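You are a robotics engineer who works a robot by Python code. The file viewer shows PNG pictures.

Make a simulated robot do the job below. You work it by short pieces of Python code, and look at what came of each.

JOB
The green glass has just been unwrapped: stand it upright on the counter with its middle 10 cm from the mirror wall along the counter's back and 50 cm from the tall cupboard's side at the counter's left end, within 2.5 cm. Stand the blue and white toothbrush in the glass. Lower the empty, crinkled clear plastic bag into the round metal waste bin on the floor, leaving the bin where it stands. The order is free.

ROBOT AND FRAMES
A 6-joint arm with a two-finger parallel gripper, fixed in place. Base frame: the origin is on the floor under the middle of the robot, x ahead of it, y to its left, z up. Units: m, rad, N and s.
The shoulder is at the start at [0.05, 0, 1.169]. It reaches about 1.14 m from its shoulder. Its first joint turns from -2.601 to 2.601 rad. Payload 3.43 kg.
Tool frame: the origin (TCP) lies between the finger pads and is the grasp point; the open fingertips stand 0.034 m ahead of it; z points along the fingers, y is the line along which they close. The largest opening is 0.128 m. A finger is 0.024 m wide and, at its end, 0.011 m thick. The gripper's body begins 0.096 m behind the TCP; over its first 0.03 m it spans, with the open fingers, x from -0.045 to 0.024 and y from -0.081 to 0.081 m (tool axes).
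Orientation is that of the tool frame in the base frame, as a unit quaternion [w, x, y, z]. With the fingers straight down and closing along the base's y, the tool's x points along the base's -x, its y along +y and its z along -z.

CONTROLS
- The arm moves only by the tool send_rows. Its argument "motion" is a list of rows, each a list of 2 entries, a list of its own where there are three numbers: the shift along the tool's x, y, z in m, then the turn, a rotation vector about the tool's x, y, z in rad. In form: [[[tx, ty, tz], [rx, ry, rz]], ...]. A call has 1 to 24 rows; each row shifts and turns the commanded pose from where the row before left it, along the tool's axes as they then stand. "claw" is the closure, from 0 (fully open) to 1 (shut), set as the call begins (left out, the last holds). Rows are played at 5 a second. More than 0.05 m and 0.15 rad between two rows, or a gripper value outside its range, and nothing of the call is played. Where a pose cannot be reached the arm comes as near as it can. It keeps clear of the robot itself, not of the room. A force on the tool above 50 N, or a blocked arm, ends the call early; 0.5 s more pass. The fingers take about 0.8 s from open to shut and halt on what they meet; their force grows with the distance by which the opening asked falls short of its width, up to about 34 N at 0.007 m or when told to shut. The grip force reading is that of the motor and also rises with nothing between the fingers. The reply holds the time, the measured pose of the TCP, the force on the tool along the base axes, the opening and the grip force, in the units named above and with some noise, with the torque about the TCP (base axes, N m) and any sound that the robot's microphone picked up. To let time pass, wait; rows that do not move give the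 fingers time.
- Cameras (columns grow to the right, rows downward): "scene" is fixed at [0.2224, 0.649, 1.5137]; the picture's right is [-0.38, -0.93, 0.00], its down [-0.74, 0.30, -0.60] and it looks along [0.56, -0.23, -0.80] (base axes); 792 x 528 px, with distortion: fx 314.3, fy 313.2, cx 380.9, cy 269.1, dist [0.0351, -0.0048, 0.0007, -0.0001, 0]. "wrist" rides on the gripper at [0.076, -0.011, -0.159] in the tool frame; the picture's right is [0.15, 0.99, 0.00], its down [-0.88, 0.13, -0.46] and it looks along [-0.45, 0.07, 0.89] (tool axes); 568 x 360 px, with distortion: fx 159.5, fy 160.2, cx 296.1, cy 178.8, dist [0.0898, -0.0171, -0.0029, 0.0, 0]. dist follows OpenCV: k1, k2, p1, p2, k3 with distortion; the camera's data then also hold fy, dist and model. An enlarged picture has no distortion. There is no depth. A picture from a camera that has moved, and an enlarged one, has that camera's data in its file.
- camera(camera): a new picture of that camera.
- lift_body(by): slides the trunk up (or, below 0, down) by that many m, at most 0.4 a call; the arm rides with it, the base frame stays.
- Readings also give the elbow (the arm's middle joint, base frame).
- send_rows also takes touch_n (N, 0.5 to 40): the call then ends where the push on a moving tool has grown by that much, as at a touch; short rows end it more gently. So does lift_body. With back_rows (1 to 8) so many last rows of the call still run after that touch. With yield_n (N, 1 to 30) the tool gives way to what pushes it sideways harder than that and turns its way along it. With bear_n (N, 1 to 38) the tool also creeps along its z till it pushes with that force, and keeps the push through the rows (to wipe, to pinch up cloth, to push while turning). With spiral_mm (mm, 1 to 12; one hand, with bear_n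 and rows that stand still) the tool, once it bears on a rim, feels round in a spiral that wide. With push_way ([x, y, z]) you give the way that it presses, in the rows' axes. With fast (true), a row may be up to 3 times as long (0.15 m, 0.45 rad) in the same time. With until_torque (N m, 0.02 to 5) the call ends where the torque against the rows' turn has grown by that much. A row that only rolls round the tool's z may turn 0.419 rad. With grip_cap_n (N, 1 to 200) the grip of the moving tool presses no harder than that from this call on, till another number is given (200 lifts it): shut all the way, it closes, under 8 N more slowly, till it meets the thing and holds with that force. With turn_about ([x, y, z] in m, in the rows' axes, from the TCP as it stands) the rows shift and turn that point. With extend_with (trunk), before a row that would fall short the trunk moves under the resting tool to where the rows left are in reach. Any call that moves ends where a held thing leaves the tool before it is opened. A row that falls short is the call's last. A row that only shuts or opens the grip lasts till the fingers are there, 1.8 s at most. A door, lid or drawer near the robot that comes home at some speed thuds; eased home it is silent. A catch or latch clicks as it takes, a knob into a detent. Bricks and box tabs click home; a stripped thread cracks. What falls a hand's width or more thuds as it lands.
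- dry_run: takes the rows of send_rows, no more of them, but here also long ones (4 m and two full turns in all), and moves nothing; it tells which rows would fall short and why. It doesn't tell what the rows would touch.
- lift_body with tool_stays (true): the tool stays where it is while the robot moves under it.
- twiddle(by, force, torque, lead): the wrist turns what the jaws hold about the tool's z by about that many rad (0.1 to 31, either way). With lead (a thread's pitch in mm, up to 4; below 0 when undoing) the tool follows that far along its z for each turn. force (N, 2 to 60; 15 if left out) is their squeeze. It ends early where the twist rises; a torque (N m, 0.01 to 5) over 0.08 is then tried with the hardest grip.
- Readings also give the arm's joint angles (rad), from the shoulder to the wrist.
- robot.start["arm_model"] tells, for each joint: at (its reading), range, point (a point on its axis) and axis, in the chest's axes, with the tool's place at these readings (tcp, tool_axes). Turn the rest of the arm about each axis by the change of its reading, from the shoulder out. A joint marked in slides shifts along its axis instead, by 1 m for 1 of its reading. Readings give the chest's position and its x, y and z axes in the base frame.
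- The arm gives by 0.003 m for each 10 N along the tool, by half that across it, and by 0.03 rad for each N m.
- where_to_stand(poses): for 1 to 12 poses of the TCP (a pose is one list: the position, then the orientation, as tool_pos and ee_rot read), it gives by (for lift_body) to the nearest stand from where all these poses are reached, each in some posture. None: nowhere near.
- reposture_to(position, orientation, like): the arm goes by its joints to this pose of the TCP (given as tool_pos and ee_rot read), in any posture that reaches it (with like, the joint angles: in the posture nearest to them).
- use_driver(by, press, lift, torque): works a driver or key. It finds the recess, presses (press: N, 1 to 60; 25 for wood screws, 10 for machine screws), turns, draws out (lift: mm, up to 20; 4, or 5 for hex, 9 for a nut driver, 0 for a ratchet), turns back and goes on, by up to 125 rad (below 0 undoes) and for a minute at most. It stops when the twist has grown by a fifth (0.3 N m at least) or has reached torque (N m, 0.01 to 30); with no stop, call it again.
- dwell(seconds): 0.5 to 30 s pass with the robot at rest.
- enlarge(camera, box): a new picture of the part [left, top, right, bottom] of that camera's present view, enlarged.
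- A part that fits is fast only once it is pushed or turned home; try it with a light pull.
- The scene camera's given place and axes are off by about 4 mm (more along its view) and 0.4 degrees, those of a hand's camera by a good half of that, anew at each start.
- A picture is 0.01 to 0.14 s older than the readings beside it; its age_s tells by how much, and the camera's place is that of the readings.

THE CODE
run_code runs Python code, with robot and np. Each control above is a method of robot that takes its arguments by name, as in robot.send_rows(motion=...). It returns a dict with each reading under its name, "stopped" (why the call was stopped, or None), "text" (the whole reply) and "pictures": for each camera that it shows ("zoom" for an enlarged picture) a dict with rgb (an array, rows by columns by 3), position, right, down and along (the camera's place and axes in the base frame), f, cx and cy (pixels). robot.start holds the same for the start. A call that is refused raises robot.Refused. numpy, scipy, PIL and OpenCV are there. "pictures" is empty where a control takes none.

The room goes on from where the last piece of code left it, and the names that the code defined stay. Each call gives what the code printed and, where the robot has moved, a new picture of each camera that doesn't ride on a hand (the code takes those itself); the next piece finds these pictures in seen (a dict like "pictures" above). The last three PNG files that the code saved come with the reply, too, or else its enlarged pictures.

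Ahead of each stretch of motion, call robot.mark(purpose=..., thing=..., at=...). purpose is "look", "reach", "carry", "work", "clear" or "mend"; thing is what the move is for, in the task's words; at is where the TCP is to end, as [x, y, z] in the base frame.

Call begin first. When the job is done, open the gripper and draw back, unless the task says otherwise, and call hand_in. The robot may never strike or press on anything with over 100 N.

Request:
begin()

```text
The code runs in /workdir/runs/start0.
clock: 0.0
tool_pos: [0.8205, 0.0483, 1.1109]
ee_rot: [-0.001, 0.0, 1.0, 0.0]
contact_force: [-0.6, -0.4, 0.9]
wrist_torque: [-0.01, -0.01, 0.02]
gripper_width: 0.1281
grip_force: 0.1
joint angles: [-0.063, 1.81, 0.0, 0.274, 0.0, -1.81, 0.063]
elbow: [0.7253, 0.0422, 1.3332]
trunk travel left (down, up): [-0.644, 0.066]
chest position: [0.0002, 0.0001, 1.1698]
chest axes: [[1.0, 0.0, 0.0], [0.0, 1.0, 0.0], [0.0, 0.0, 1.0]]
at 0 s; pictures: scene
```

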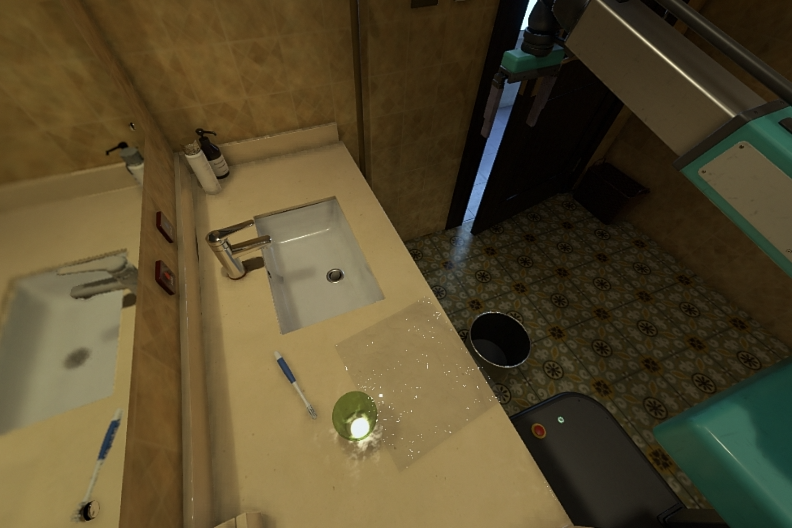

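```python
import json
from PIL import Image
s=robot.start
print({k:v for k,v in s.items() if k not in('pictures',)})
for k,p in s['pictures'].items(): print(k,{a:b for a,b in p.items() if a!='rgb'})
w=robot.camera(camera='wrist'); print(w['text'])
Image.fromarray(w['pictures']['wrist']['rgb']).resize((1136,720)).save('w0.png')
z=robot.enlarge(camera='scene',box=[250,280,520,490]);print(z['text'])
print({a:b for a,b in z['pictures']['zoom'].items() if a!='rgb'}, z['pictures']['zoom']['rgb'].shape)
Image.fromarray(z['pictures']['zoom']['rgb']).save('z0.png')
Image.fromarray(s['pictures']['scene']['rgb']).resize((1584,1056),Image.LANCZOS).save('s0.png')
```

```text
{'stopped': None, 'text': 'clock: 0.0\ntool_pos: [0.8205, 0.0483, 1.1109]\nee_rot: [-0.001, 0.0, 1.0, 0.0]\ncontact_force: [-0.6, -0.4, 0.9]\nwrist_torque: [-0.01, -0.01, 0.02]\ngripper_width: 0.1281\ngrip_force: 0.1\njoint angles: [-0.063, 1.81, 0.0, 0.274, 0.0, -1.81, 0.063]\nelbow: [0.7253, 0.0422, 1.3332]\ntrunk travel left (down, up): [-0.644, 0.066]\nchest position: [0.0002, 0.0001, 1.1698]\nchest axes: [[1.0, 0.0, 0.0], [0.0, 1.0, 0.0], [0.0, 0.0, 1.0]]', 'clock': 0.0, 'tool_pos': [0.8205, 0.0483, 1.1109], 'ee_rot': [-0.001, 0.0, 1.0, 0.0], 'contact_force': [-0.6, -0.4, 0.9], 'wrist_torque': [-0.01, -0.01, 0.02], 'gripper_width': 0.1281, 'grip_force': 0.1, 'joint angles': [-0.063, 1.81, 0.0, 0.274, 0.0, -1.81, 0.063], 'elbow': [0.7253, 0.0422, 1.3332], 'trunk travel left (down, up)': [-0.644, 0.066], 'chest position': [0.0002, 0.0001, 1.1698], 'chest axes': [[1.0, 0.0, 0.0], [0.0, 1.0, 0.0], [0.0, 0.0, 1.0]], 'arm_model': {'at': [-0.06196, 1.81043, 0.0, 0.27454, 0.0, -1.81026, 0.06196], 'range': [[-2.56563, 2.56563], [0.66323, 2.40855], [0.0, 0.0], [0.0, 0.38397], [-2.86234, 2.86234], [-2.00713, 2.00713],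 [-3.00197, 3.00197]], 'point': [[0.05, 0.0, -0.1298], [0.0501, 0.0, 0.0002], [0.4379, 0.024, 0.095], [0.7235, 0.0418, 0.1649], [0.7235, 0.0418, 0.1649], [0.8205, 0.0478, 0.1887], [0.8205, 0.0478, 0.1237]], 'axis': [[0.0, 0.0, -1.0], [0.0619, -0.9981, 0.0], [0.0, 0.0, 0.0], [0.9696, 0.0602, 0.2372], [0.9696, 0.0602, 0.2372], [0.0619, -0.9981, 0.0], [0.0, 0.0, -1.0]], 'slides': [False, False, False, True, False, False, False], 'tcp': [0.8205, 0.0478, -0.0573], 'tool_axes': [[-1.0, 0.0, 0.0], [0.0, 1.0, 0.0], [0.0, 0.0, -1.0]]}}
scene {'position': array([0.2224, 0.649 , 1.5137]), 'right': array([-0.3794, -0.9252,  0.    ]), 'down': array([-0.7388,  0.3029, -0.602 ]), 'along': array([ 0.557 , -0.2284, -0.7985]), 'f': 314.3, 'cx': 380.9, 'cy': 269.1, 'fy': 313.2, 'dist': array([ 0.0351, -0.0048,  0.0007, -0.0001,  0.    ]), 'model': 'radial', 'age_s': 0.084}
wrist {'position': array([0.743 , 0.0367, 1.2707]), 'right': array([-0.1461,  0.9892,  0.0011]), 'down': array([0.8806, 0.1295, 0.4558]), 'along': array([ 0.4508,  0.0676, -0.8901]), 'f': 159.5, 'cx': 296.1, 'cy': 178.8, 'fy': 160.2, 'dist': array([ 0.0898, -0.0171, -0.0029,  0.    ,  0.    ]), 'model': 'radial', 'age_s': 0.035}
taken
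2.53 times; it has an f, cx and cy of its own
{'position': array([0.2224, 0.649 , 1.5137]), 'right': array([-0.3794, -0.9252,  0.    ]), 'down': array([-0.7388,  0.3029, -0.602 ]), 'along': array([ 0.557 , -0.2284, -0.7985]), 'f': 794.7, 'cx': 385.7, 'cy': -27.5, 'age_s': 0.084} (524, 792, 3)
at 0 s; pictures: w0.png, z0.png, s0.png
```

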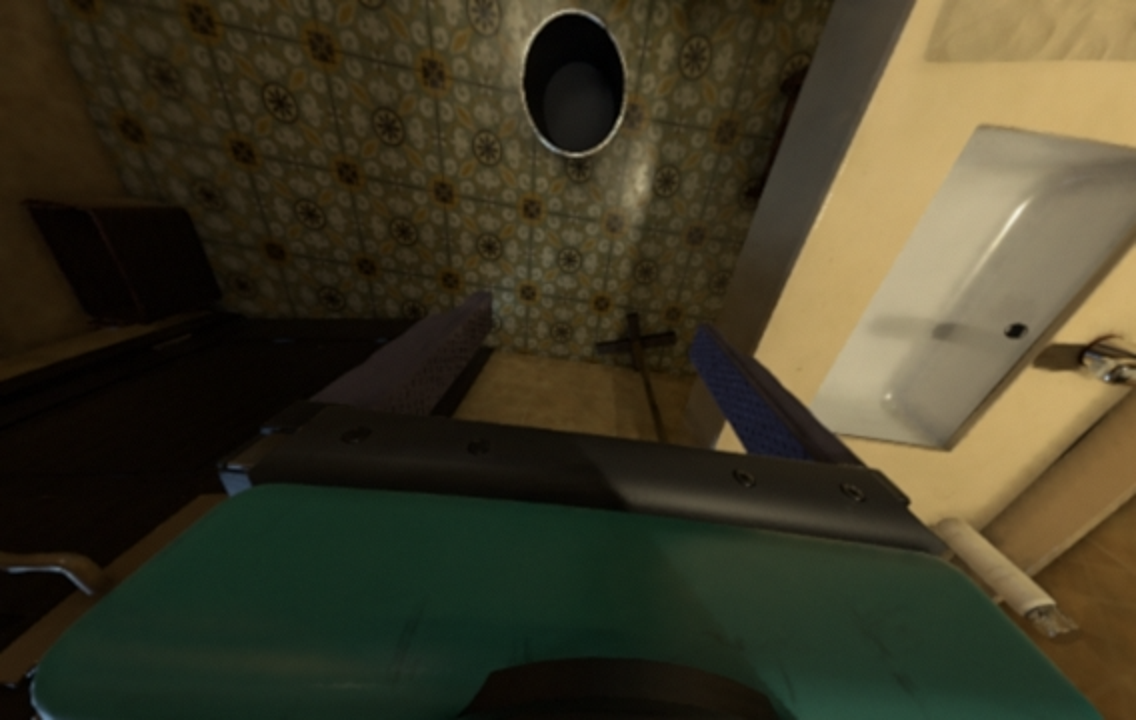

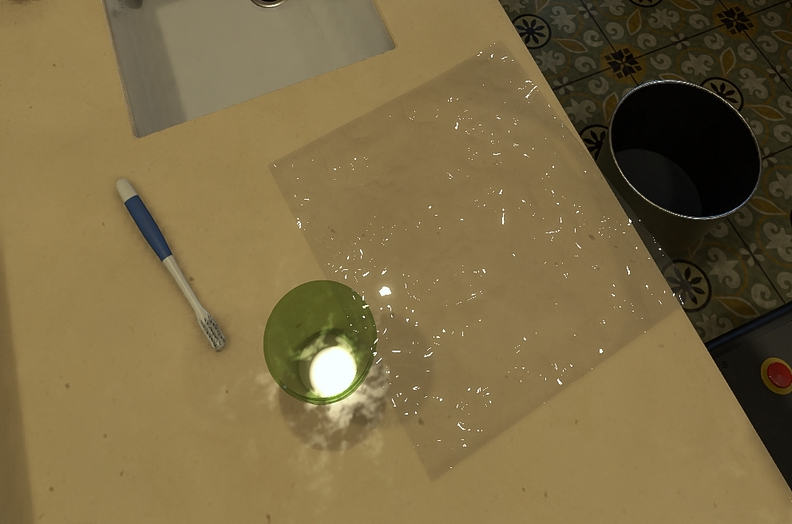

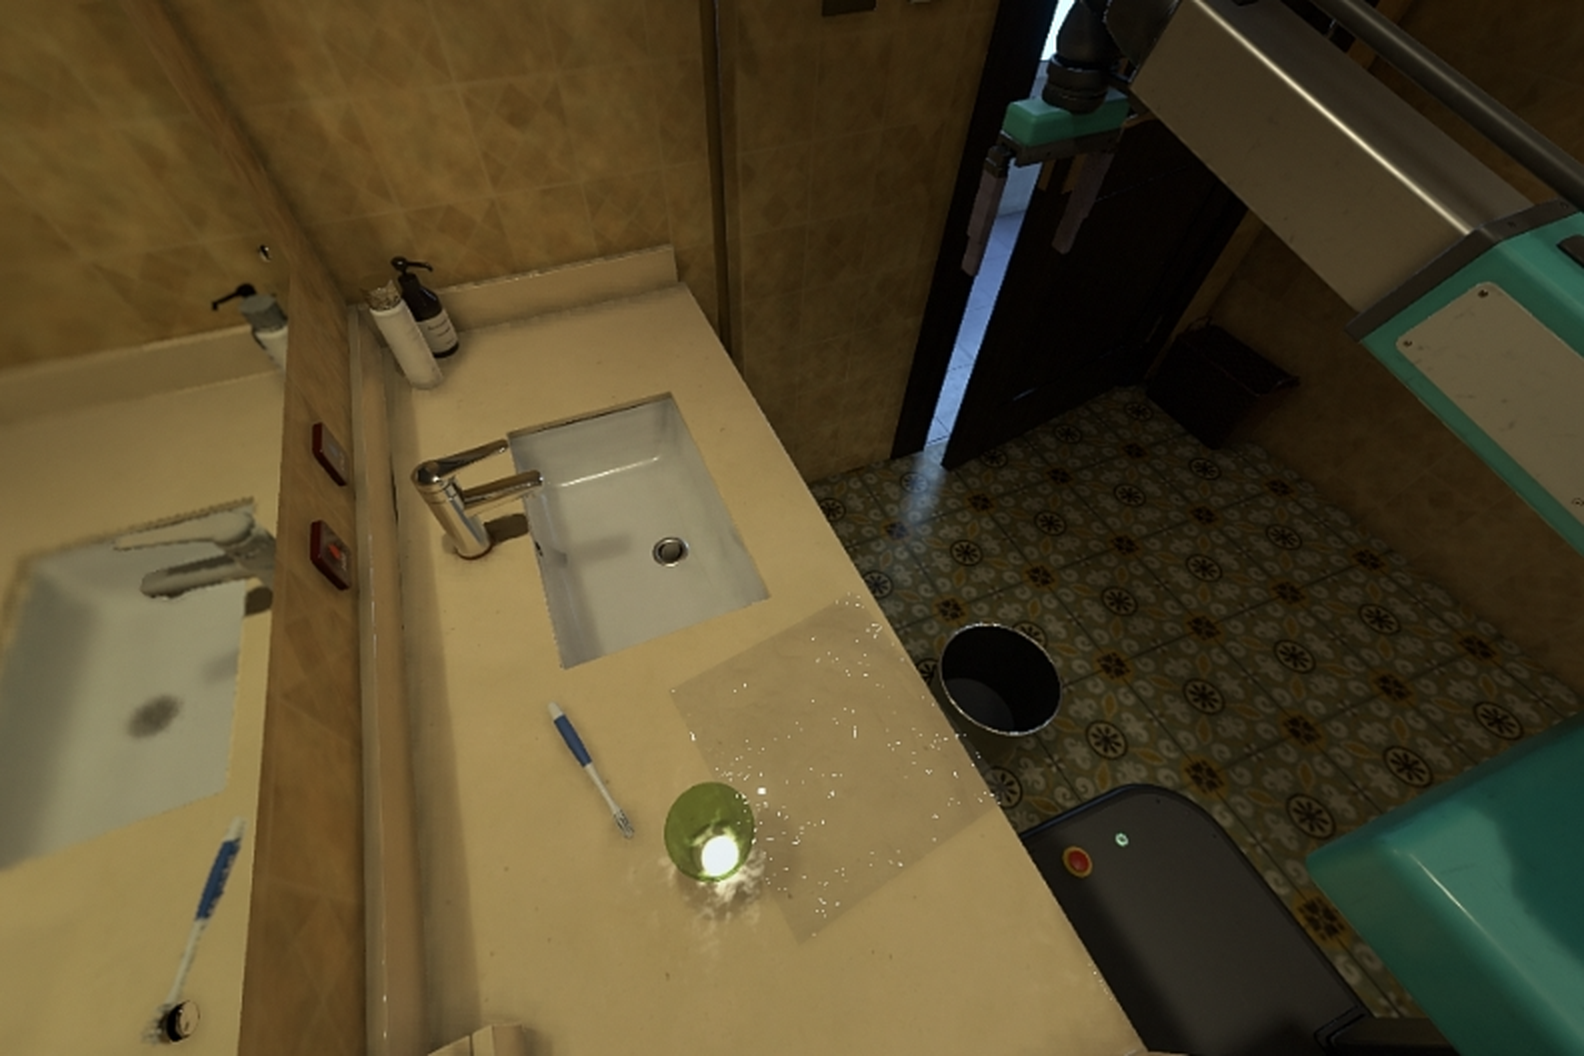

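```python
import cv2
from scipy.spatial.transform import Rotation as R
def ray(p,u,v):
    fx=p['f']; fy=p.get('fy',fx)
    if 'dist' in p and p['dist'] is not None:
        K=np.array([[fx,0,p['cx']],[0,fy,p['cy']],[0,0,1.]])
        xy=cv2.undistortPointsIter(np.array([[[u,v]]],float),K,np.array(p['dist'],float),None,None,(3,100,1e-9))[0,0]
    else: xy=np.array([(u-p['cx'])/fx,(v-p['cy'])/fy])
    d=xy[0]*np.array(p['right'])+xy[1]*np.array(p['down'])+np.array(p['along'])
    return np.array(p['position']),d/np.linalg.norm(d)
def onz(p,u,v,z):
    o,d=ray(p,u,v); return o+d*(z-o[2])/d[2]
def proj(p,X):
    X=np.atleast_2d(X)-p['position']
    c=np.stack([X@p['right'],X@p['down'],X@p['along']],1)
    fx=p['f']; fy=p.get('fy',fx)
    K=np.array([[fx,0,p['cx']],[0,fy,p['cy']],[0,0,1.]])
    return cv2.projectPoints(c,np.zeros(3),np.zeros(3),K,np.array(p.get('dist',np.zeros(5)),float))[0][:,0]
def tri(obs):
    A=np.zeros((3,3));b=np.zeros(3);rs=[]
    for p,u,v in obs:
        o,d=ray(p,u,v);M=np.eye(3)-np.outer(d,d);A+=M;b+=M@o;rs.append((o,M))
    X=np.linalg.solve(A,b)
    return X,[float(np.linalg.norm(M@(X-o))) for o,M in rs]
def zoom(box,name,cam='scene',gain=1.0):
    z=robot.enlarge(camera=cam,box=box)['pictures']['zoom']
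    im=z['rgb']
    if gain!=1: im=(255*(im/255.)**(1/gain)).astype(np.uint8)
    Image.fromarray(im).save(name); return z
S0=s['pictures']['scene'];W0=w['pictures']['wrist'];Z0=z['pictures']['zoom']
Za=zoom([170,440,302,528],'a.png',gain=1.3)
Zb=zoom([500,440,632,528],'b.png',gain=1.5)
Zc=zoom([290,370,422,458],'c.png')
```

```text
at 0 s; pictures: a.png, b.png, c.png
```

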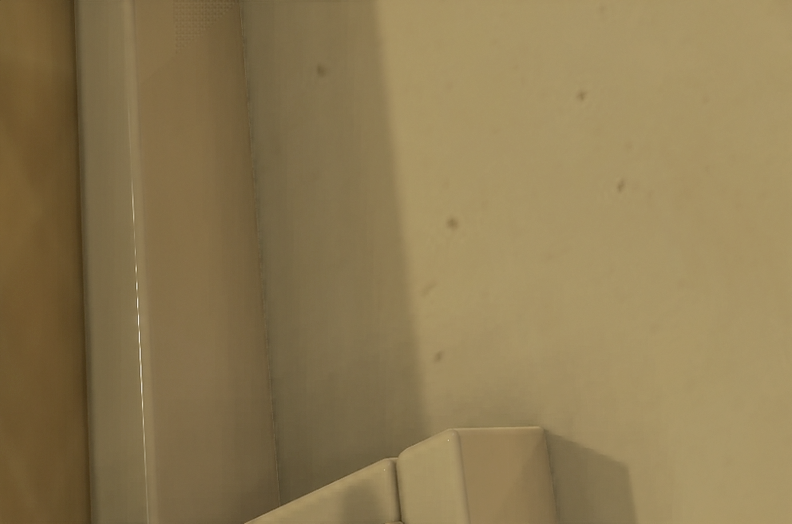

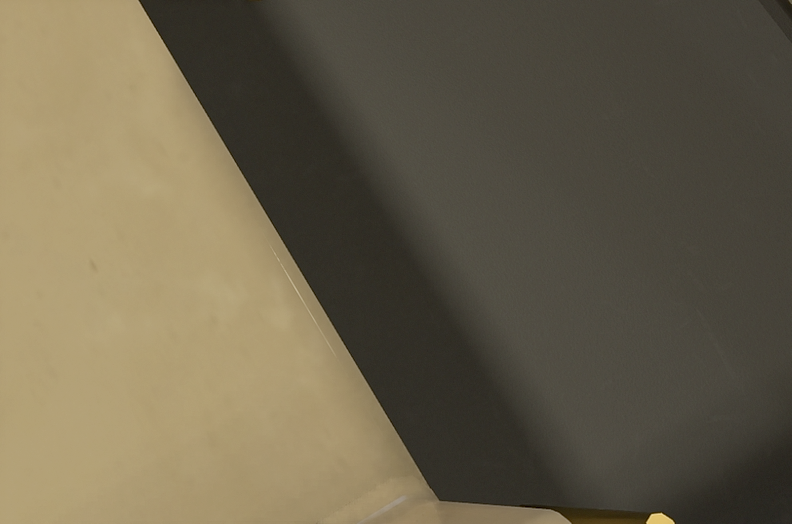

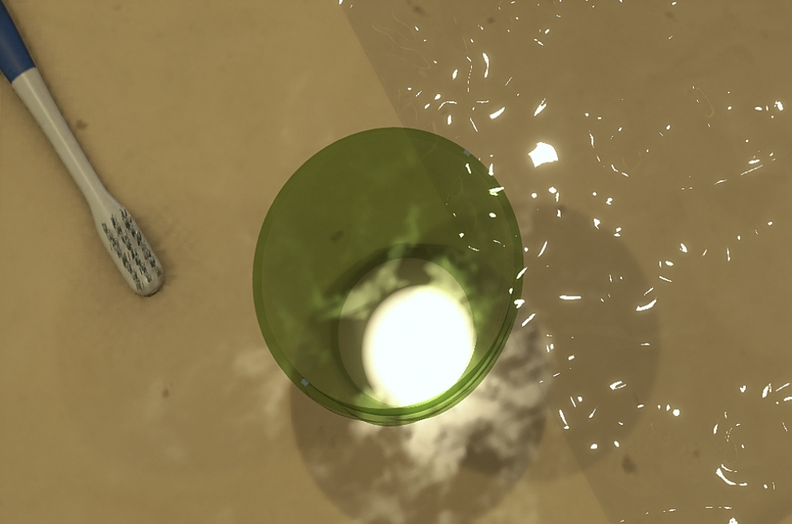

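```python
Zd=zoom([230,180,470,340],'a.png')
Zw=zoom([380,0,568,250],'b.png',cam='wrist')
Zw2=zoom([230,0,350,90],'c.png',cam='wrist',gain=1.5)
print(Zd['rgb'].shape,Zw['rgb'].shape,Zw2['rgb'].shape)
```

```text
(524, 792, 3) (357, 568, 3) (357, 568, 3)
at 0 s; pictures: a.png, b.png, c.png
```

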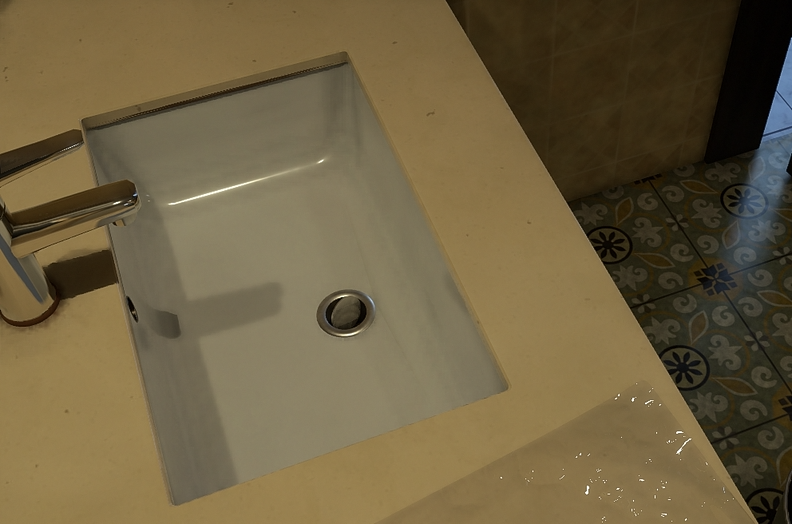

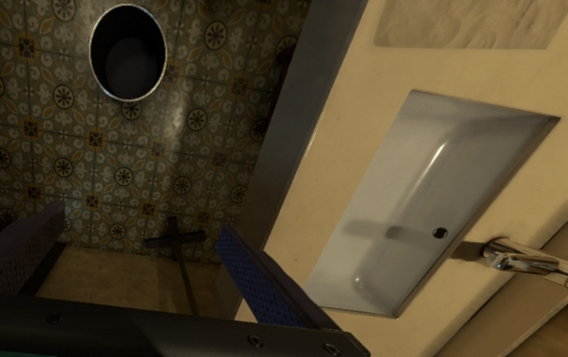

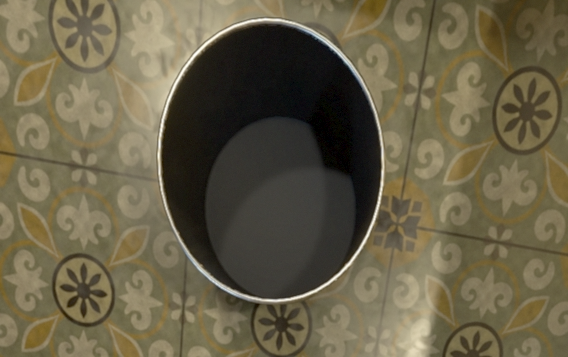

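```python
np.set_printoptions(precision=4,suppress=True)
print(tri([(Zd,510,388),(Zw,412,89)]))
print(tri([(Zd,172,507),(Zw,561,117)]))
print(tri([(Zd,80,118),(Zw,397,319)]))
print('bag',tri([(Zd,643,377),(Zw,373,45)]))
print('bag',tri([(Z0,270,164),(Zw,547,49)]))
print('overflow',tri([(Zd,133,308),(Zw,440,233)]))
Ze=zoom([455,300,545,385],'a.png',gain=1.6)
Zf=zoom([262,340,352,430],'b.png',gain=1.2)
Zg=zoom([400,285,520,420],'c.png',gain=1.4)
```

```text
(array([0.628 , 0.4684, 0.7919]), [0.0015688599868562921, 0.0015688599868562496])
(array([0.6276, 0.7467, 0.7922]), [0.0016495522400294313, 0.0016495522400290354])
(array([1.0845, 0.7463, 0.7924]), [0.0014870217038243988, 0.0014870217038245276])
bag (array([0.5895, 0.3661, 0.8029]), [0.002751532456375107, 0.002751532456375037])
bag (array([0.5516, 0.6331, 0.7975]), [0.00039784654195192636, 0.00039784654195199986])
overflow (array([0.8618, 0.7455, 0.7513]), [0.0008950991018587464, 0.0008950991018588199])
at 0 s; pictures: a.png, b.png, c.png
```

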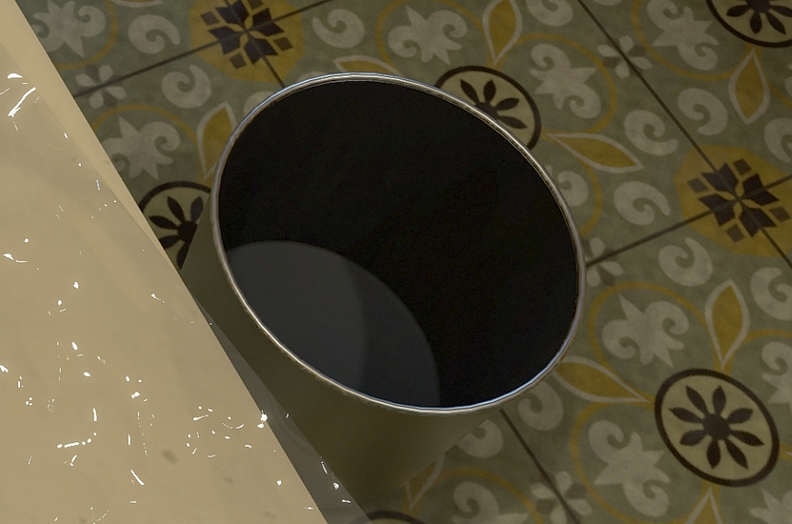

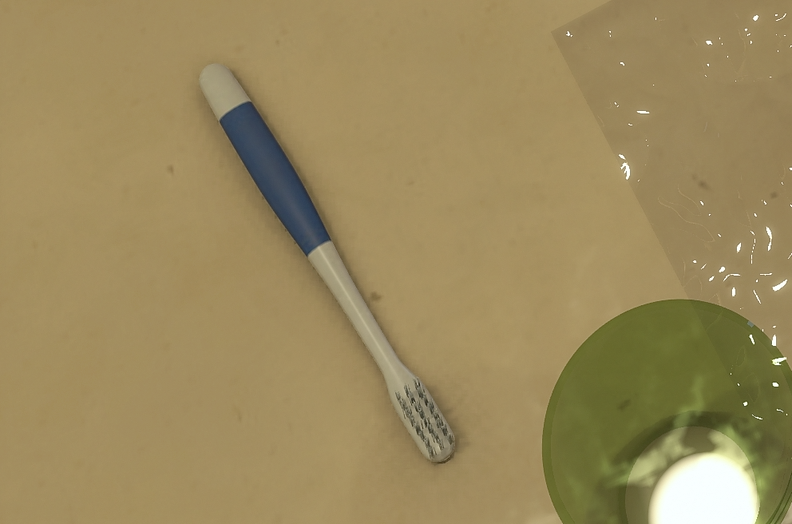

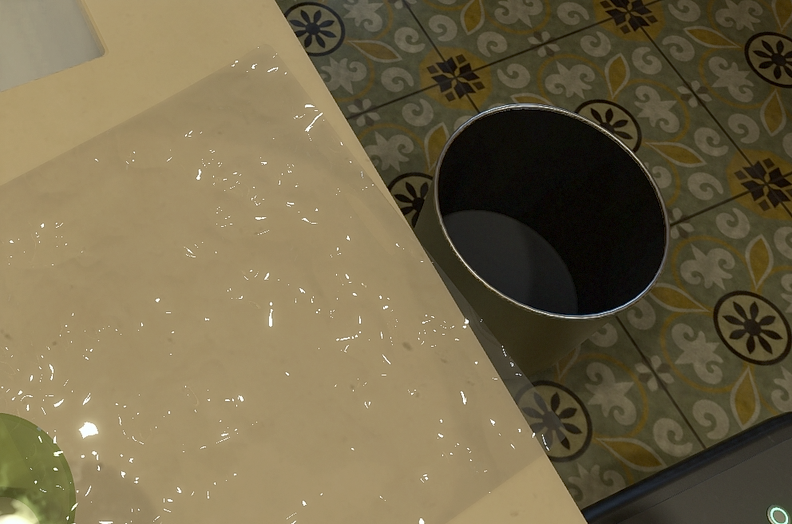

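```python
ZC=0.792
def topview(p,z,x0,x1,y0,y1,res):
    xs=np.arange(x0,x1,res);ys=np.arange(y1,y0,-res)
    X,Y=np.meshgrid(xs,ys);P=np.stack([X.ravel(),Y.ravel(),np.full(X.size,z)],1)
    Q=P-p['position'];c=np.stack([Q@p['right'],Q@p['down'],Q@p['along']],1)
    x=c[:,0]/c[:,2];y=c[:,1]/c[:,2]
    d=p.get('dist',np.zeros(5));r2=x*x+y*y;k=1+d[0]*r2+d[1]*r2*r2
    xd=x*k+2*d[2]*x*y+d[3]*(r2+2*x*x);yd=y*k+d[2]*(r2+2*y*y)+2*d[3]*x*y
    u=(p['f']*xd+p['cx']).reshape(X.shape).astype(np.float32);v=(p.get('fy',p['f'])*yd+p['cy']).reshape(X.shape).astype(np.float32)
    bad=((c[:,2]<=0)|(r2>5)).reshape(X.shape);u[bad]=-10
    im=cv2.remap(p['rgb'],u,v,cv2.INTER_CUBIC).copy()
    return im
def grid(im,x0,x1,y0,y1,res,step=0.1):
    im=im.copy()
    for x in np.arange(np.ceil(x0/step)*step,x1,step):
        u=int(round((x-x0)/res));cv2.line(im,(u,0),(u,im.shape[0]),(0,255,255),1);cv2.putText(im,'%.2f'%x,(u+2,12),0,0.4,(255,255,255))
    for y in np.arange(np.ceil(y0/step)*step,y1,step):
        v=int(round((y1-y)/res));cv2.line(im,(0,v),(im.shape[1],v),(0,255,255),1);cv2.putText(im,'%.2f'%y,(2,v-2),0,0.4,(255,255,255))
    return im
a=(0.0,1.5,0.2,1.1,0.001)
Image.fromarray(grid(topview(S0,ZC,*a),*a)).save('a.png')
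print('front edge',onz(Zb,138,0,ZC),onz(Zb,438,499,ZC),onz(Zd,445,0,ZC))
print('left end',onz(Zb,438,499,ZC),onz(Zb,370,524,ZC))
print('splash base',onz(Za,243,0,ZC),onz(Za,280,505,ZC))
print('box',onz(Za,545,429,ZC),onz(Za,556,520,ZC))
print('brush',onz(Zf,209,65,ZC+.006),onz(Zf,446,461,ZC+.006),onz(Zf,234,111,ZC+.008),onz(Zf,318,248,ZC+.008))
for u,v in[(270,164),(499,40),(684,305),(432,480)]:print('bag',onz(Z0,u,v,ZC+.003))
```

```text
front edge [0.2218 0.3437 0.792 ] [0.0785 0.3439 0.792 ] [1.125  0.3399 0.792 ]
left end [0.0785 0.3439 0.792 ] [0.0815 0.3666 0.792 ]
splash base [0.4576 0.9222 0.792 ] [0.3138 0.9232 0.792 ]
box [0.3022 0.8477 0.792 ] [0.2793 0.8483 0.792 ]
brush [0.5911 0.7688 0.798 ] [0.4103 0.719  0.798 ] [0.567 0.763 0.8  ] [0.5011 0.7441 0.8   ]
bag [0.5531 0.6332 0.795 ]
bag [0.5947 0.366  0.795 ]
bag [0.2946 0.3418 0.795 ]
bag [0.2607 0.595  0.795 ]
at 0 s; pictures: a.png
```

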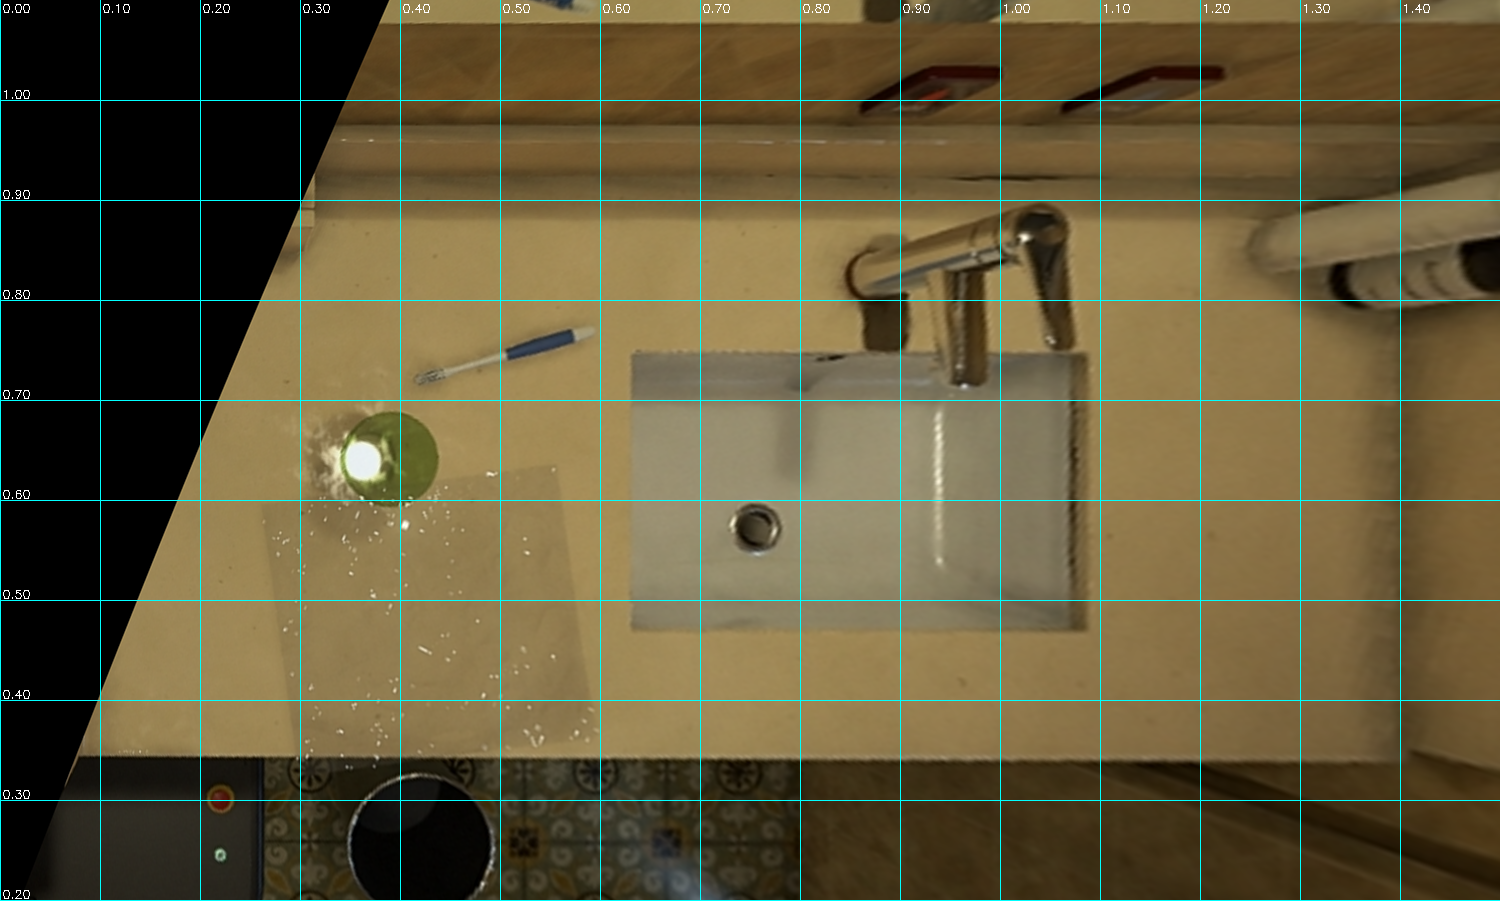

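```python
from scipy.optimize import least_squares
# bin rim
pe=[(214,210),(360,76),(585,280),(450,411),(270,335),(545,175),(262,103),(535,379),(345,390),(225,265)]
pw=[(265,20),(160,160),(382,165),(272,301),(190,65),(350,70),(200,268),(345,262)]
def circ_res(P,obs):
    r=[]
    for p,pts in obs:
        for u,v in pts:
            X=onz(p,u,v,P[2]);r.append(np.hypot(X[0]-P[0],X[1]-P[1])-P[3])
    return r
f=least_squares(circ_res,[0.55,0,0.3,0.12],args=([(Ze,pe),(Zw2,pw)],));print(f.x,np.round(f.fun,4));BIN=f.x
pg=[(395,127),(253,275),(524,265),(290,178),(490,172),(280,360),(380,421),(500,345)]
for h in(0.08,0.09,0.1,0.11,0.12):
    f=least_squares(lambda P:circ_res([P[0],P[1],ZC+h,P[2]],[(Zc,pg)]),[.37,.64,.04]);print(h,f.x,np.abs(f.fun).max())
pb=[(339,335),(408,258),(476,330),(405,408),(360,280)]
for h in(0,0.01,0.02):
    f=least_squares(lambda P:circ_res([P[0],P[1],ZC+h,P[2]],[(Zc,pb)]),[.37,.64,.04]);print('base',h,f.x,np.abs(f.fun).max())
Zh=zoom([440,0,792,300],'a.png',gain=1.5)
Zi=zoom([560,484,626,528],'b.png',gain=1.8)
Zj=zoom([500,330,792,528],'c.png',gain=1.8)
```

```text
[ 0.5571 -0.0317  0.2759  0.1229] [ 0.0031  0.0016 -0.0013 -0.0011  0.0016 -0.0024  0.0047 -0.0032  0.0008
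  0.0028  0.0045  0.001  -0.0016 -0.0032  0.002  -0.0012 -0.0005 -0.0075]
0.08 [0.3706 0.6413 0.0424] 0.0008771119231415977
0.09 [0.3683 0.6414 0.0417] 0.0008634434994954712
0.1 [0.366  0.6415 0.0411] 0.0008497750549994604
0.11 [0.3637 0.6416 0.0404] 0.0008361064823582051
0.12 [0.3614 0.6417 0.0397] 0.0008224376543655709
base 0 [0.3669 0.6413 0.0238] 0.00016537784024865665
base 0.01 [0.3649 0.6414 0.0235] 0.00016308633991434993
base 0.02 [0.3629 0.6415 0.0231] 0.00016079494928994062
at 0 s; pictures: a.png, b.png, c.png
```

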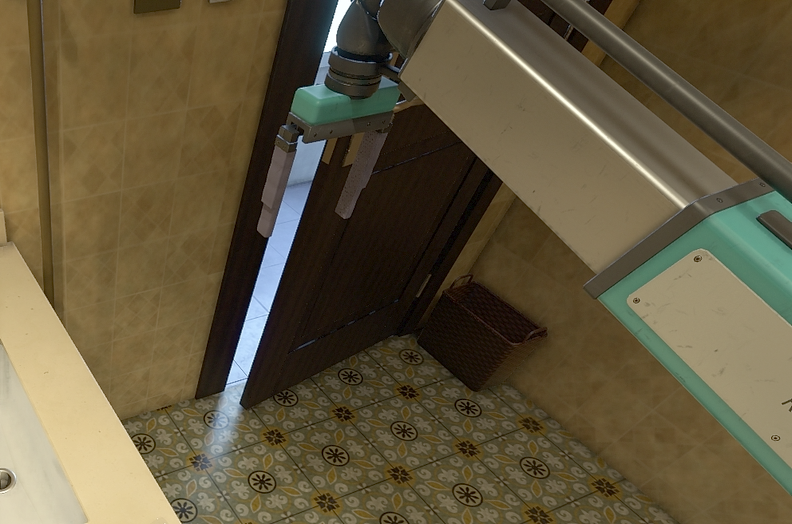

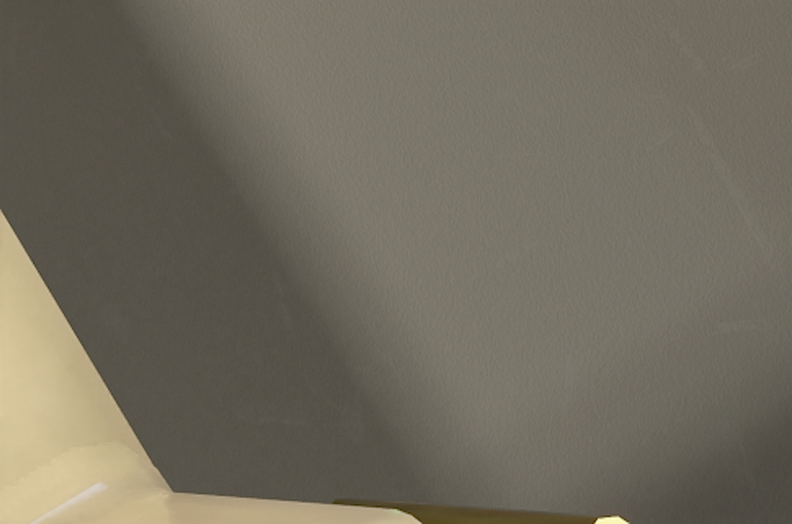

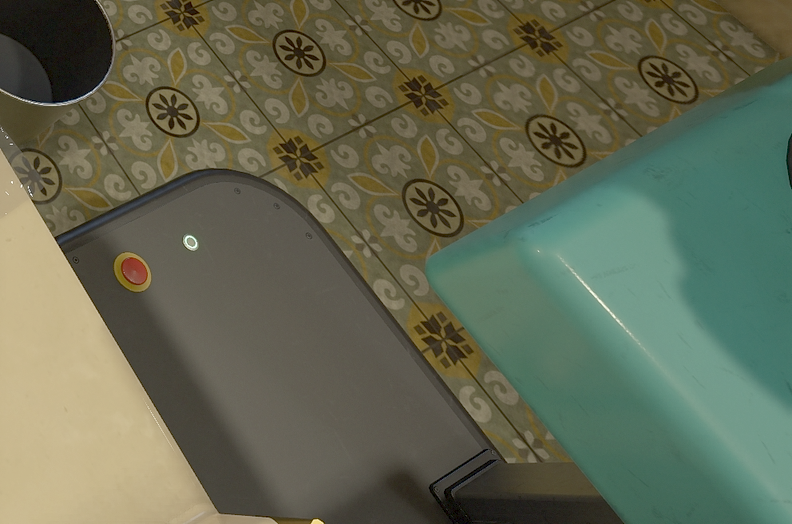

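```python
AM=s['arm_model']
def fk(q,chest=np.array([0,0,1.1698])):
    Rm=np.eye(3);t=np.zeros(3);pts=[]
    for i in range(7):
        ax=np.array(AM['axis'][i]);pt=np.array(AM['point'][i]);d=q[i]-AM['at'][i]
        if AM['slides'][i]: Ri=np.eye(3);ti=ax*d
        else:
            Ri=R.from_rotvec(ax*d).as_matrix();ti=pt-Ri@pt
        t=Rm@ti+t;Rm=Rm@Ri
        pts.append(Rm@pt+t+chest)
    return Rm@np.array(AM['tcp'])+t+chest,Rm@np.array(AM['tool_axes']).T,pts
lo=np.array([r[0] for r in AM['range']]);hi=np.array([r[1] for r in AM['range']])
def ik(p,Rm,q0,chest=np.array([0,0,1.1698])):
    idx=[0,1,3,4,5,6]
    def res(x):
        q=np.zeros(7);q[idx]=x;P,M,_=fk(q,chest)
        return np.r_[P-p,0.3*R.from_matrix(M@Rm.T).as_rotvec()]
    f=least_squares(res,np.array(q0)[idx]);q=np.zeros(7);q[idx]=f.x
    return q,np.linalg.norm(f.fun),bool(np.all(q[idx]>=lo[idx])&np.all(q[idx]<=hi[idx]))
ax=np.array(AM['axis'][3]);lat=np.array([-0.0619,0.9981,0]);up=np.cross(ax,lat);sh=np.array([.05,0,1.17])
for wv in(0.05,0.06,0.07,0.08,0.09,0.1):
    out=[]
    for u,v in[(583,287),(705,198),(400,75),(447,0)]:
        o,d=ray(Zh,u,v);t=(wv-(o-sh)@lat)/(d@lat);X=o+t*d-sh;out.append((round(X@ax,3),round(X@up,3)))
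    print(wv,[(float(a),float(b)) for a,b in out])
for z in(0.9,0.95,1.0,1.04):print(onz(Zj,428,262,z),onz(Zj,545,250,z))
# left end: intersect with the front plane y=0.343
def ony(p,u,v,y):
    o,d=ray(p,u,v); return o+d*(y-o[1])/d[1]
def onx(p,u,v,x):
    o,d=ray(p,u,v); return o+d*(x-o[0])/d[0]
for u,v in[(172,492),(395,508),(420,523),(335,499),(600,516)]:print(ony(Zi,u,v,0.3439))
```

```text
0.05 [(0.402, -0.051), (0.399, 0.044), (0.683, -0.034), (0.68, 0.033)]
0.06 [(0.4, -0.046), (0.397, 0.048), (0.676, -0.028), (0.674, 0.038)]
0.07 [(0.398, -0.04), (0.395, 0.052), (0.67, -0.023), (0.667, 0.042)]
0.08 [(0.396, -0.034), (0.393, 0.056), (0.663, -0.017), (0.66, 0.046)]
0.09 [(0.394, -0.028), (0.391, 0.06), (0.656, -0.012), (0.654, 0.05)]
0.1 [(0.392, -0.023), (0.389, 0.064), (0.649, -0.007), (0.647, 0.055)]
[0.1502 0.1686 0.9   ] [0.1259 0.0901 0.9   ]
[0.1561 0.2078 0.95  ] [0.1337 0.1357 0.95  ]
[0.1619 0.2469 1.    ] [0.1416 0.1812 1.    ]
[0.1667 0.2782 1.04  ] [0.1479 0.2176 1.04  ]
[0.078  0.3439 0.7919]
[0.0778 0.3439 0.855 ]
[0.0762 0.3439 0.8592]
[0.0784 0.3439 0.84  ]
[0.0784 0.3439 0.9049]
at 0 s; pictures: none, as the robot has not moved
```

```python
from scipy.spatial.transform import Slerp
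from scipy.interpolate import PchipInterpolator
def Rt(yaw,tilt):
    y=np.radians(yaw);t=np.radians(tilt)
    z=np.array([np.sin(t)*np.cos(y),np.sin(t)*np.sin(y),-np.cos(t)]);yy=np.array([-np.sin(y),np.cos(y),0])
    return np.stack([np.cross(yy,z),yy,z],1)
def quat(M):
    q=R.from_matrix(M).as_quat();return [q[3],q[0],q[1],q[2]]
def pose(r):
    q=r['ee_rot'];return np.array(r['tool_pos']),R.from_quat([q[1],q[2],q[3],q[0]]).as_matrix()
last=s
CMD=[np.array([0.8205,0.048,1.1115]),Rt(0,0)]
def plan(wps,vmax=0.046,wmax=0.135,n=None,start=None,blend=0.04):
    p0,M0=start or CMD
    P=np.array([p0]+[w[0] for w in wps]);Rs=R.from_matrix([M0]+[w[1] for w in wps])
    seg=[max(np.linalg.norm(P[i+1]-P[i])/vmax,(Rs[i].inv()*Rs[i+1]).magnitude()/wmax,1e-3) for i in range(len(wps))]
    T=np.r_[0,np.cumsum(seg)]
    if n is None:n=int(np.ceil(T[-1]))+2
    v=np.ones(n)
    if n>=5: v[[0,-1]]=0.33;v[[1,-2]]=0.72
    elif n>=3: v[[0,-1]]=0.6
    t=np.clip(np.cumsum(v)/v.sum()*T[-1],0,T[-1]);sl=Slerp(T,Rs)
    out=[]
    for ti in t:
        h=min(blend/vmax,ti,T[-1]-ti);ts=np.clip(np.linspace(ti-h,ti+h,9),0,T[-1])
        out.append((np.array([np.interp(ts,T,P[:,k]).mean() for k in range(3)]),sl(ts).mean().as_matrix()))
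    return out
def torows(poses,start=None):
    p,M=start or CMD;rows=[]
    for P,N in poses:
        rows.append([(M.T@(P-p)).tolist(),R.from_matrix(M.T@N).as_rotvec().tolist()]);p,M=P,N
    return rows
def send(poses,**kw):
    global last,CMD
    r=robot.send_rows(motion=torows(poses),**kw);last=r
    if r['stopped']: CMD=list(pose(r))
    else: CMD=[poses[-1][0].copy(),poses[-1][1].copy()]
    p,M=pose(r);print(r['text']);print('err',p-poses[-1][0],R.from_matrix(M@poses[-1][1].T).as_rotvec(),'stopped',r['stopped'])
    return r
def check(poses,q0=None,chest=None):
    q=np.array(q0 if q0 is not None else last['joint angles']);ch=np.array(chest if chest is not None else last['chest position'])
    for P,N in poses:
        q,e,ok=ik(P,N,q,ch);print(P,np.round(q,2),ok,round(e,4),fk(q,ch)[2][5])
    return q
def wrist(name=None,gain=1.0):
    p=robot.camera(camera='wrist')['pictures']['wrist']
    if name: Image.fromarray((255*(p['rgb']/255.)**(1/gain)).astype(np.uint8)).resize((1136,720),Image.LANCZOS).save(name)
    return p
G=np.array([0.365,0.6415,0.852]);Mg=Rt(80,40)
pre=G-0.15*Mg[:,2]
ps=plan([(pre,Mg)]);print(len(ps));q=check(ps)
check([(G,Mg),(np.array([0.57,0.84,0.852]),Rt(70,40))],q)
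print(robot.dry_run(motion=torows(ps))['text'])
```

```text
18
[0.8108 0.0582 1.1085] [-0.07  1.81  0.    0.26  0.01 -1.8   0.05] True 0.0 [0.8079 0.0557 1.3545]
[0.7897 0.0805 1.1021] [-0.1   1.81  0.    0.24  0.03 -1.77  0.02] True 0.0 [0.7808 0.0723 1.3478]
[0.7604 0.1115 1.0931] [-0.14  1.81  0.    0.2   0.06 -1.73 -0.02] True 0.0 [0.7436 0.0948 1.338 ]
[0.731  0.1424 1.0841] [-0.18  1.8   0.    0.17  0.09 -1.69 -0.06] True 0.0 [0.7073 0.1167 1.3276]
[0.7017 0.1734 1.0751] [-0.22  1.8   0.    0.13  0.11 -1.65 -0.1 ] True 0.0 [0.6717 0.1381 1.3167]
[0.6724 0.2044 1.0661] [-0.26  1.79  0.    0.1   0.14 -1.6  -0.14] True 0.0 [0.6371 0.1591 1.3054]
[0.643  0.2353 1.0572] [-0.31  1.78  0.    0.07  0.17 -1.55 -0.18] True 0.0 [0.6034 0.1798 1.2935]
[0.6137 0.2663 1.0482] [-0.37  1.77  0.    0.05  0.19 -1.5  -0.21] True 0.0 [0.5706 0.2002 1.2812]
[0.5844 0.2973 1.0392] [-0.42  1.75  0.    0.02  0.21 -1.45 -0.25] True 0.0 [0.5389 0.2206 1.2685]
[0.555  0.3282 1.0302] [-0.48  1.73  0.    0.    0.23 -1.39 -0.28] True 0.0 [0.5082 0.2408 1.2554]
[0.5257 0.3592 1.0212] [-0.55  1.71  0.   -0.01  0.25 -1.33 -0.31] False 0.0 [0.4786 0.2612 1.2419]
[0.4964 0.3902 1.0123] [-0.61  1.69  0.   -0.03  0.27 -1.26 -0.35] False 0.0 [0.4499 0.2816 1.2281]
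[0.4671 0.4211 1.0033] [-0.68  1.66  0.   -0.04  0.28 -1.2  -0.38] False 0.0 [0.4224 0.3024 1.214 ]
[0.4377 0.4521 0.9943] [-0.75  1.63  0.   -0.05  0.3  -1.13 -0.42] False 0.0 [0.3958 0.3235 1.1998]
[0.4084 0.4831 0.9853] [-0.82  1.6   0.   -0.05  0.31 -1.06 -0.46] False 0.0 [0.3702 0.345  1.1853]
[0.3791 0.514  0.9763] [-0.89  1.57  0.   -0.05  0.33 -0.99 -0.5 ] False 0.0 [0.3456 0.367  1.1707]
[0.3579 0.5363 0.9699] [-0.94  1.55  0.   -0.05  0.34 -0.94 -0.54] False 0.0 [0.3285 0.3833 1.1602]
[0.3483 0.5465 0.9669] [-0.97  1.54  0.   -0.04  0.34 -0.92 -0.55] False 0.0 [0.3208 0.3908 1.1554]
[0.365  0.6415 0.852 ] [-1.04  1.35  0.    0.06  0.35 -0.71 -0.55] True 0.0 [0.3375 0.4858 1.0404]
[0.57  0.84  0.852] [-0.98  1.42  0.    0.32  0.23 -0.75 -0.36] True 0.0 [0.5159 0.6914 1.0404]
would fall short: row 11, 12, 13, 14, 15 (row 11: joint 3 at its end (1 is at the shoulder); short by 0.039 m and 0.087 rad; the last pose is in reach with the trunk moved by -0.25 m; with extend_with the robot looks for a place from which the rows are in reach)
at 0 s; pictures: scene
```

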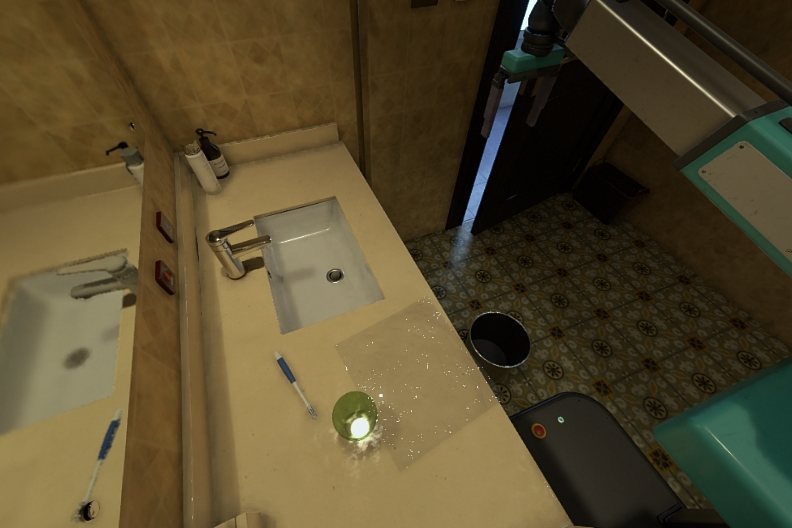

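```python
Mg=Rt(80,35)
hd=np.array([np.cos(np.radians(80)),np.sin(np.radians(80)),0])
pre=G-0.055*hd+np.array([0,0,0.125])
ps=plan([(np.array([0.63,0.37,1.05]),Rt(42,18)),(pre,Mg)],blend=0.15);print(len(ps));q=check(ps)
d=robot.dry_run(motion=torows(ps))['text'];print(d)
if 'short' not in d or 'no row' in d.lower():
    robot.mark(purpose='reach',thing='green glass',at=G.tolist())
    send(ps,claw=0)
    W1=wrist('a.png')
```

```text
19
[0.8134 0.0601 1.1092] [-0.08  1.81  0.    0.26  0.   -1.8   0.05] True 0.0 [0.8106 0.059  1.3552]
[0.7978 0.0864 1.1042] [-0.11  1.81  0.    0.24  0.01 -1.77  0.03] True 0.0 [0.7891 0.0827 1.35  ]
[0.7761 0.123  1.0972] [-0.16  1.81  0.    0.22  0.02 -1.73 -0.  ] True 0.0 [0.7596 0.115  1.3425]
[0.7545 0.1596 1.0902] [-0.21  1.8   0.    0.19  0.03 -1.7  -0.03] True 0.0 [0.7304 0.1467 1.3347]
[0.7328 0.1962 1.0832] [-0.27  1.8   0.    0.17  0.04 -1.66 -0.06] True 0.0 [0.7018 0.1778 1.3265]
[0.7112 0.2328 1.0762] [-0.32  1.79  0.    0.15  0.05 -1.62 -0.09] True 0.0 [0.6736 0.2084 1.3181]
[0.6886 0.2686 1.0691] [-0.38  1.78  0.    0.14  0.05 -1.57 -0.12] True 0.0 [0.6454 0.2373 1.3092]
[0.6646 0.303  1.0617] [-0.44  1.78  0.    0.12  0.06 -1.53 -0.14] True 0.0 [0.6167 0.2639 1.2998]
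[0.639  0.336  1.0541] [-0.49  1.77  0.    0.1   0.07 -1.49 -0.17] True 0.0 [0.5878 0.2881 1.2899]
[0.6119 0.3677 1.0462] [-0.55  1.75  0.    0.09  0.09 -1.44 -0.2 ] True 0.0 [0.5586 0.3102 1.2794]
[0.5834 0.398  1.0382] [-0.6   1.74  0.    0.07  0.1  -1.39 -0.22] True 0.0 [0.5293 0.3305 1.2685]
[0.5535 0.4271 1.0299] [-0.66  1.72  0.    0.06  0.12 -1.35 -0.25] True 0.0 [0.5    0.3491 1.257 ]
[0.5222 0.4549 1.0214] [-0.72  1.7   0.    0.04  0.14 -1.3  -0.28] True 0.0 [0.4707 0.366  1.2449]
[0.4894 0.4813 1.0126] [-0.77  1.68  0.    0.03  0.16 -1.25 -0.31] True 0.0 [0.4414 0.3816 1.2323]
[0.4563 0.5075 1.0038] [-0.83  1.66  0.    0.02  0.19 -1.19 -0.34] True 0.0 [0.4128 0.3972 1.2194]
[0.4233 0.5337 0.995 ] [-0.89  1.64  0.    0.01  0.21 -1.14 -0.38] True 0.0 [0.3851 0.4133 1.2062]
[0.3902 0.5598 0.9862] [-0.95  1.61  0.    0.01  0.23 -1.08 -0.41] True 0.0 [0.3583 0.4301 1.1928]
[0.3664 0.5787 0.9799] [-0.99  1.6   0.    0.01  0.25 -1.04 -0.44] True 0.0 [0.3394 0.4425 1.183 ]
[0.3554 0.5873 0.977 ] [-1.01  1.59  0.    0.01  0.25 -1.03 -0.45] True 0.0 [0.3309 0.4484 1.1785]
every row is in reach
clock: 4.3
tool_pos: [0.3564, 0.5861, 0.9775]
ee_rot: [0.23, -0.612, 0.731, 0.195]
contact_force: [-0.5, 0.7, 0.4]
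wrist_torque: [0.02, 0.01, -0.01]
gripper_width: 0.1281
grip_force: 0.0
joint angles: [-1.007, 1.587, 0.0, 0.009, 0.26, -1.025, -0.457]
elbow: [0.2783, 0.3629, 1.1717]
joints allow a turn about the tool's z of: [3.316, -2.443]
trunk travel left (down, up): [-0.644, 0.066]
chest position: [0.0001, 0.0002, 1.1698]
chest axes: [[1.0, 0.0, 0.0001], [0.0, 1.0, -0.0001], [-0.0001, 0.0001, 1.0]]
err [ 0.001  -0.0012  0.0005] [ 0.0024  0.0032 -0.0011] stopped None
at 4 s; pictures: scene, a.png
```

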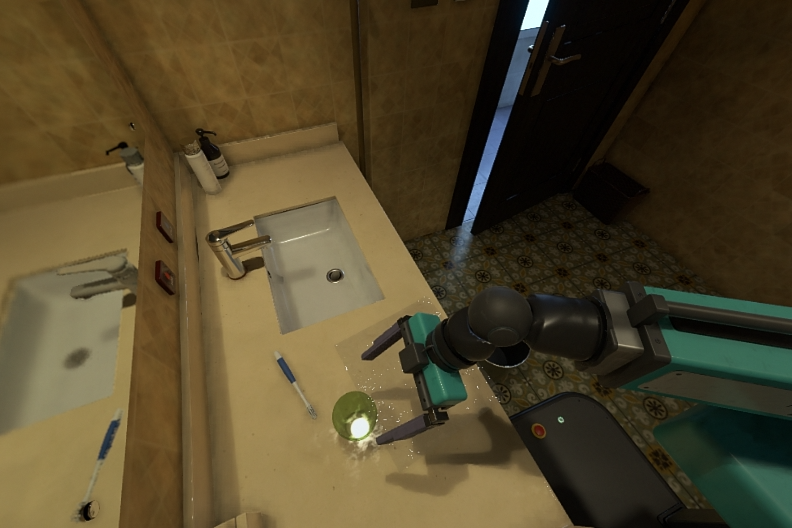

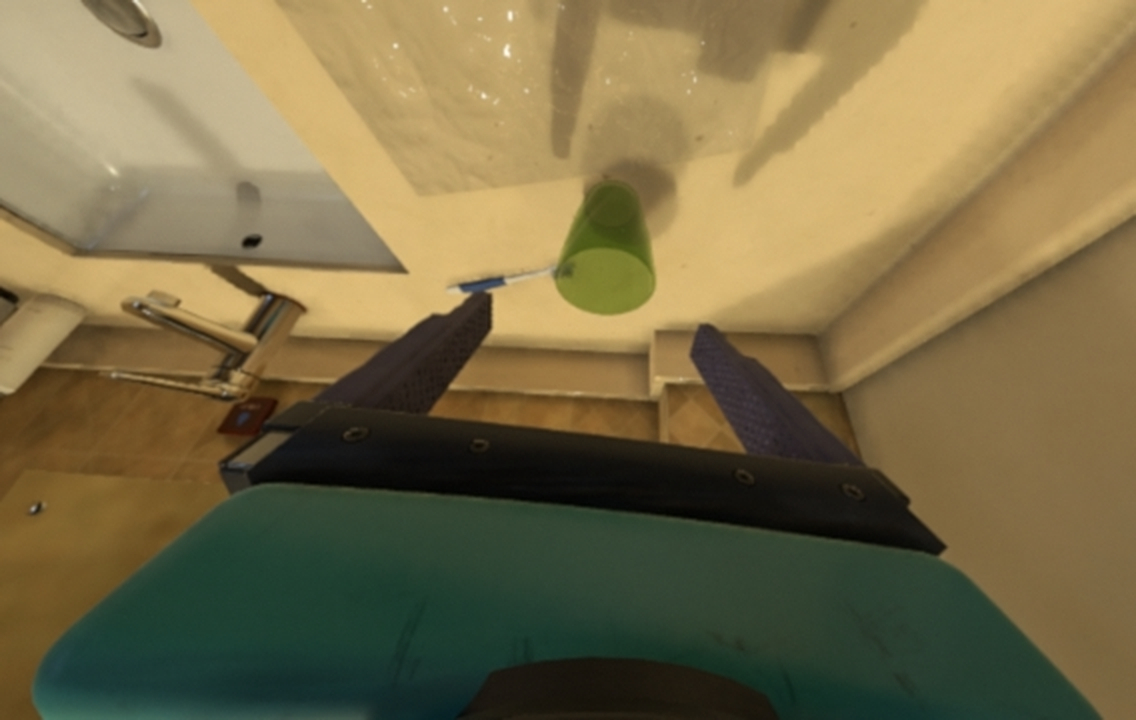

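```python
Wa=zoom([250,80,360,165],'a.png',cam='wrist')
Wb=zoom([380,60,568,230],'b.png',cam='wrist')
Wc=zoom([180,110,350,225],'c.png',cam='wrist')
for n in 'abc':
    im=Image.open(n+'.png');im.resize((im.width*2,im.height*2),Image.LANCZOS).save(n+'.png')
```

```text
at 4 s; pictures: a.png, b.png, c.png
```

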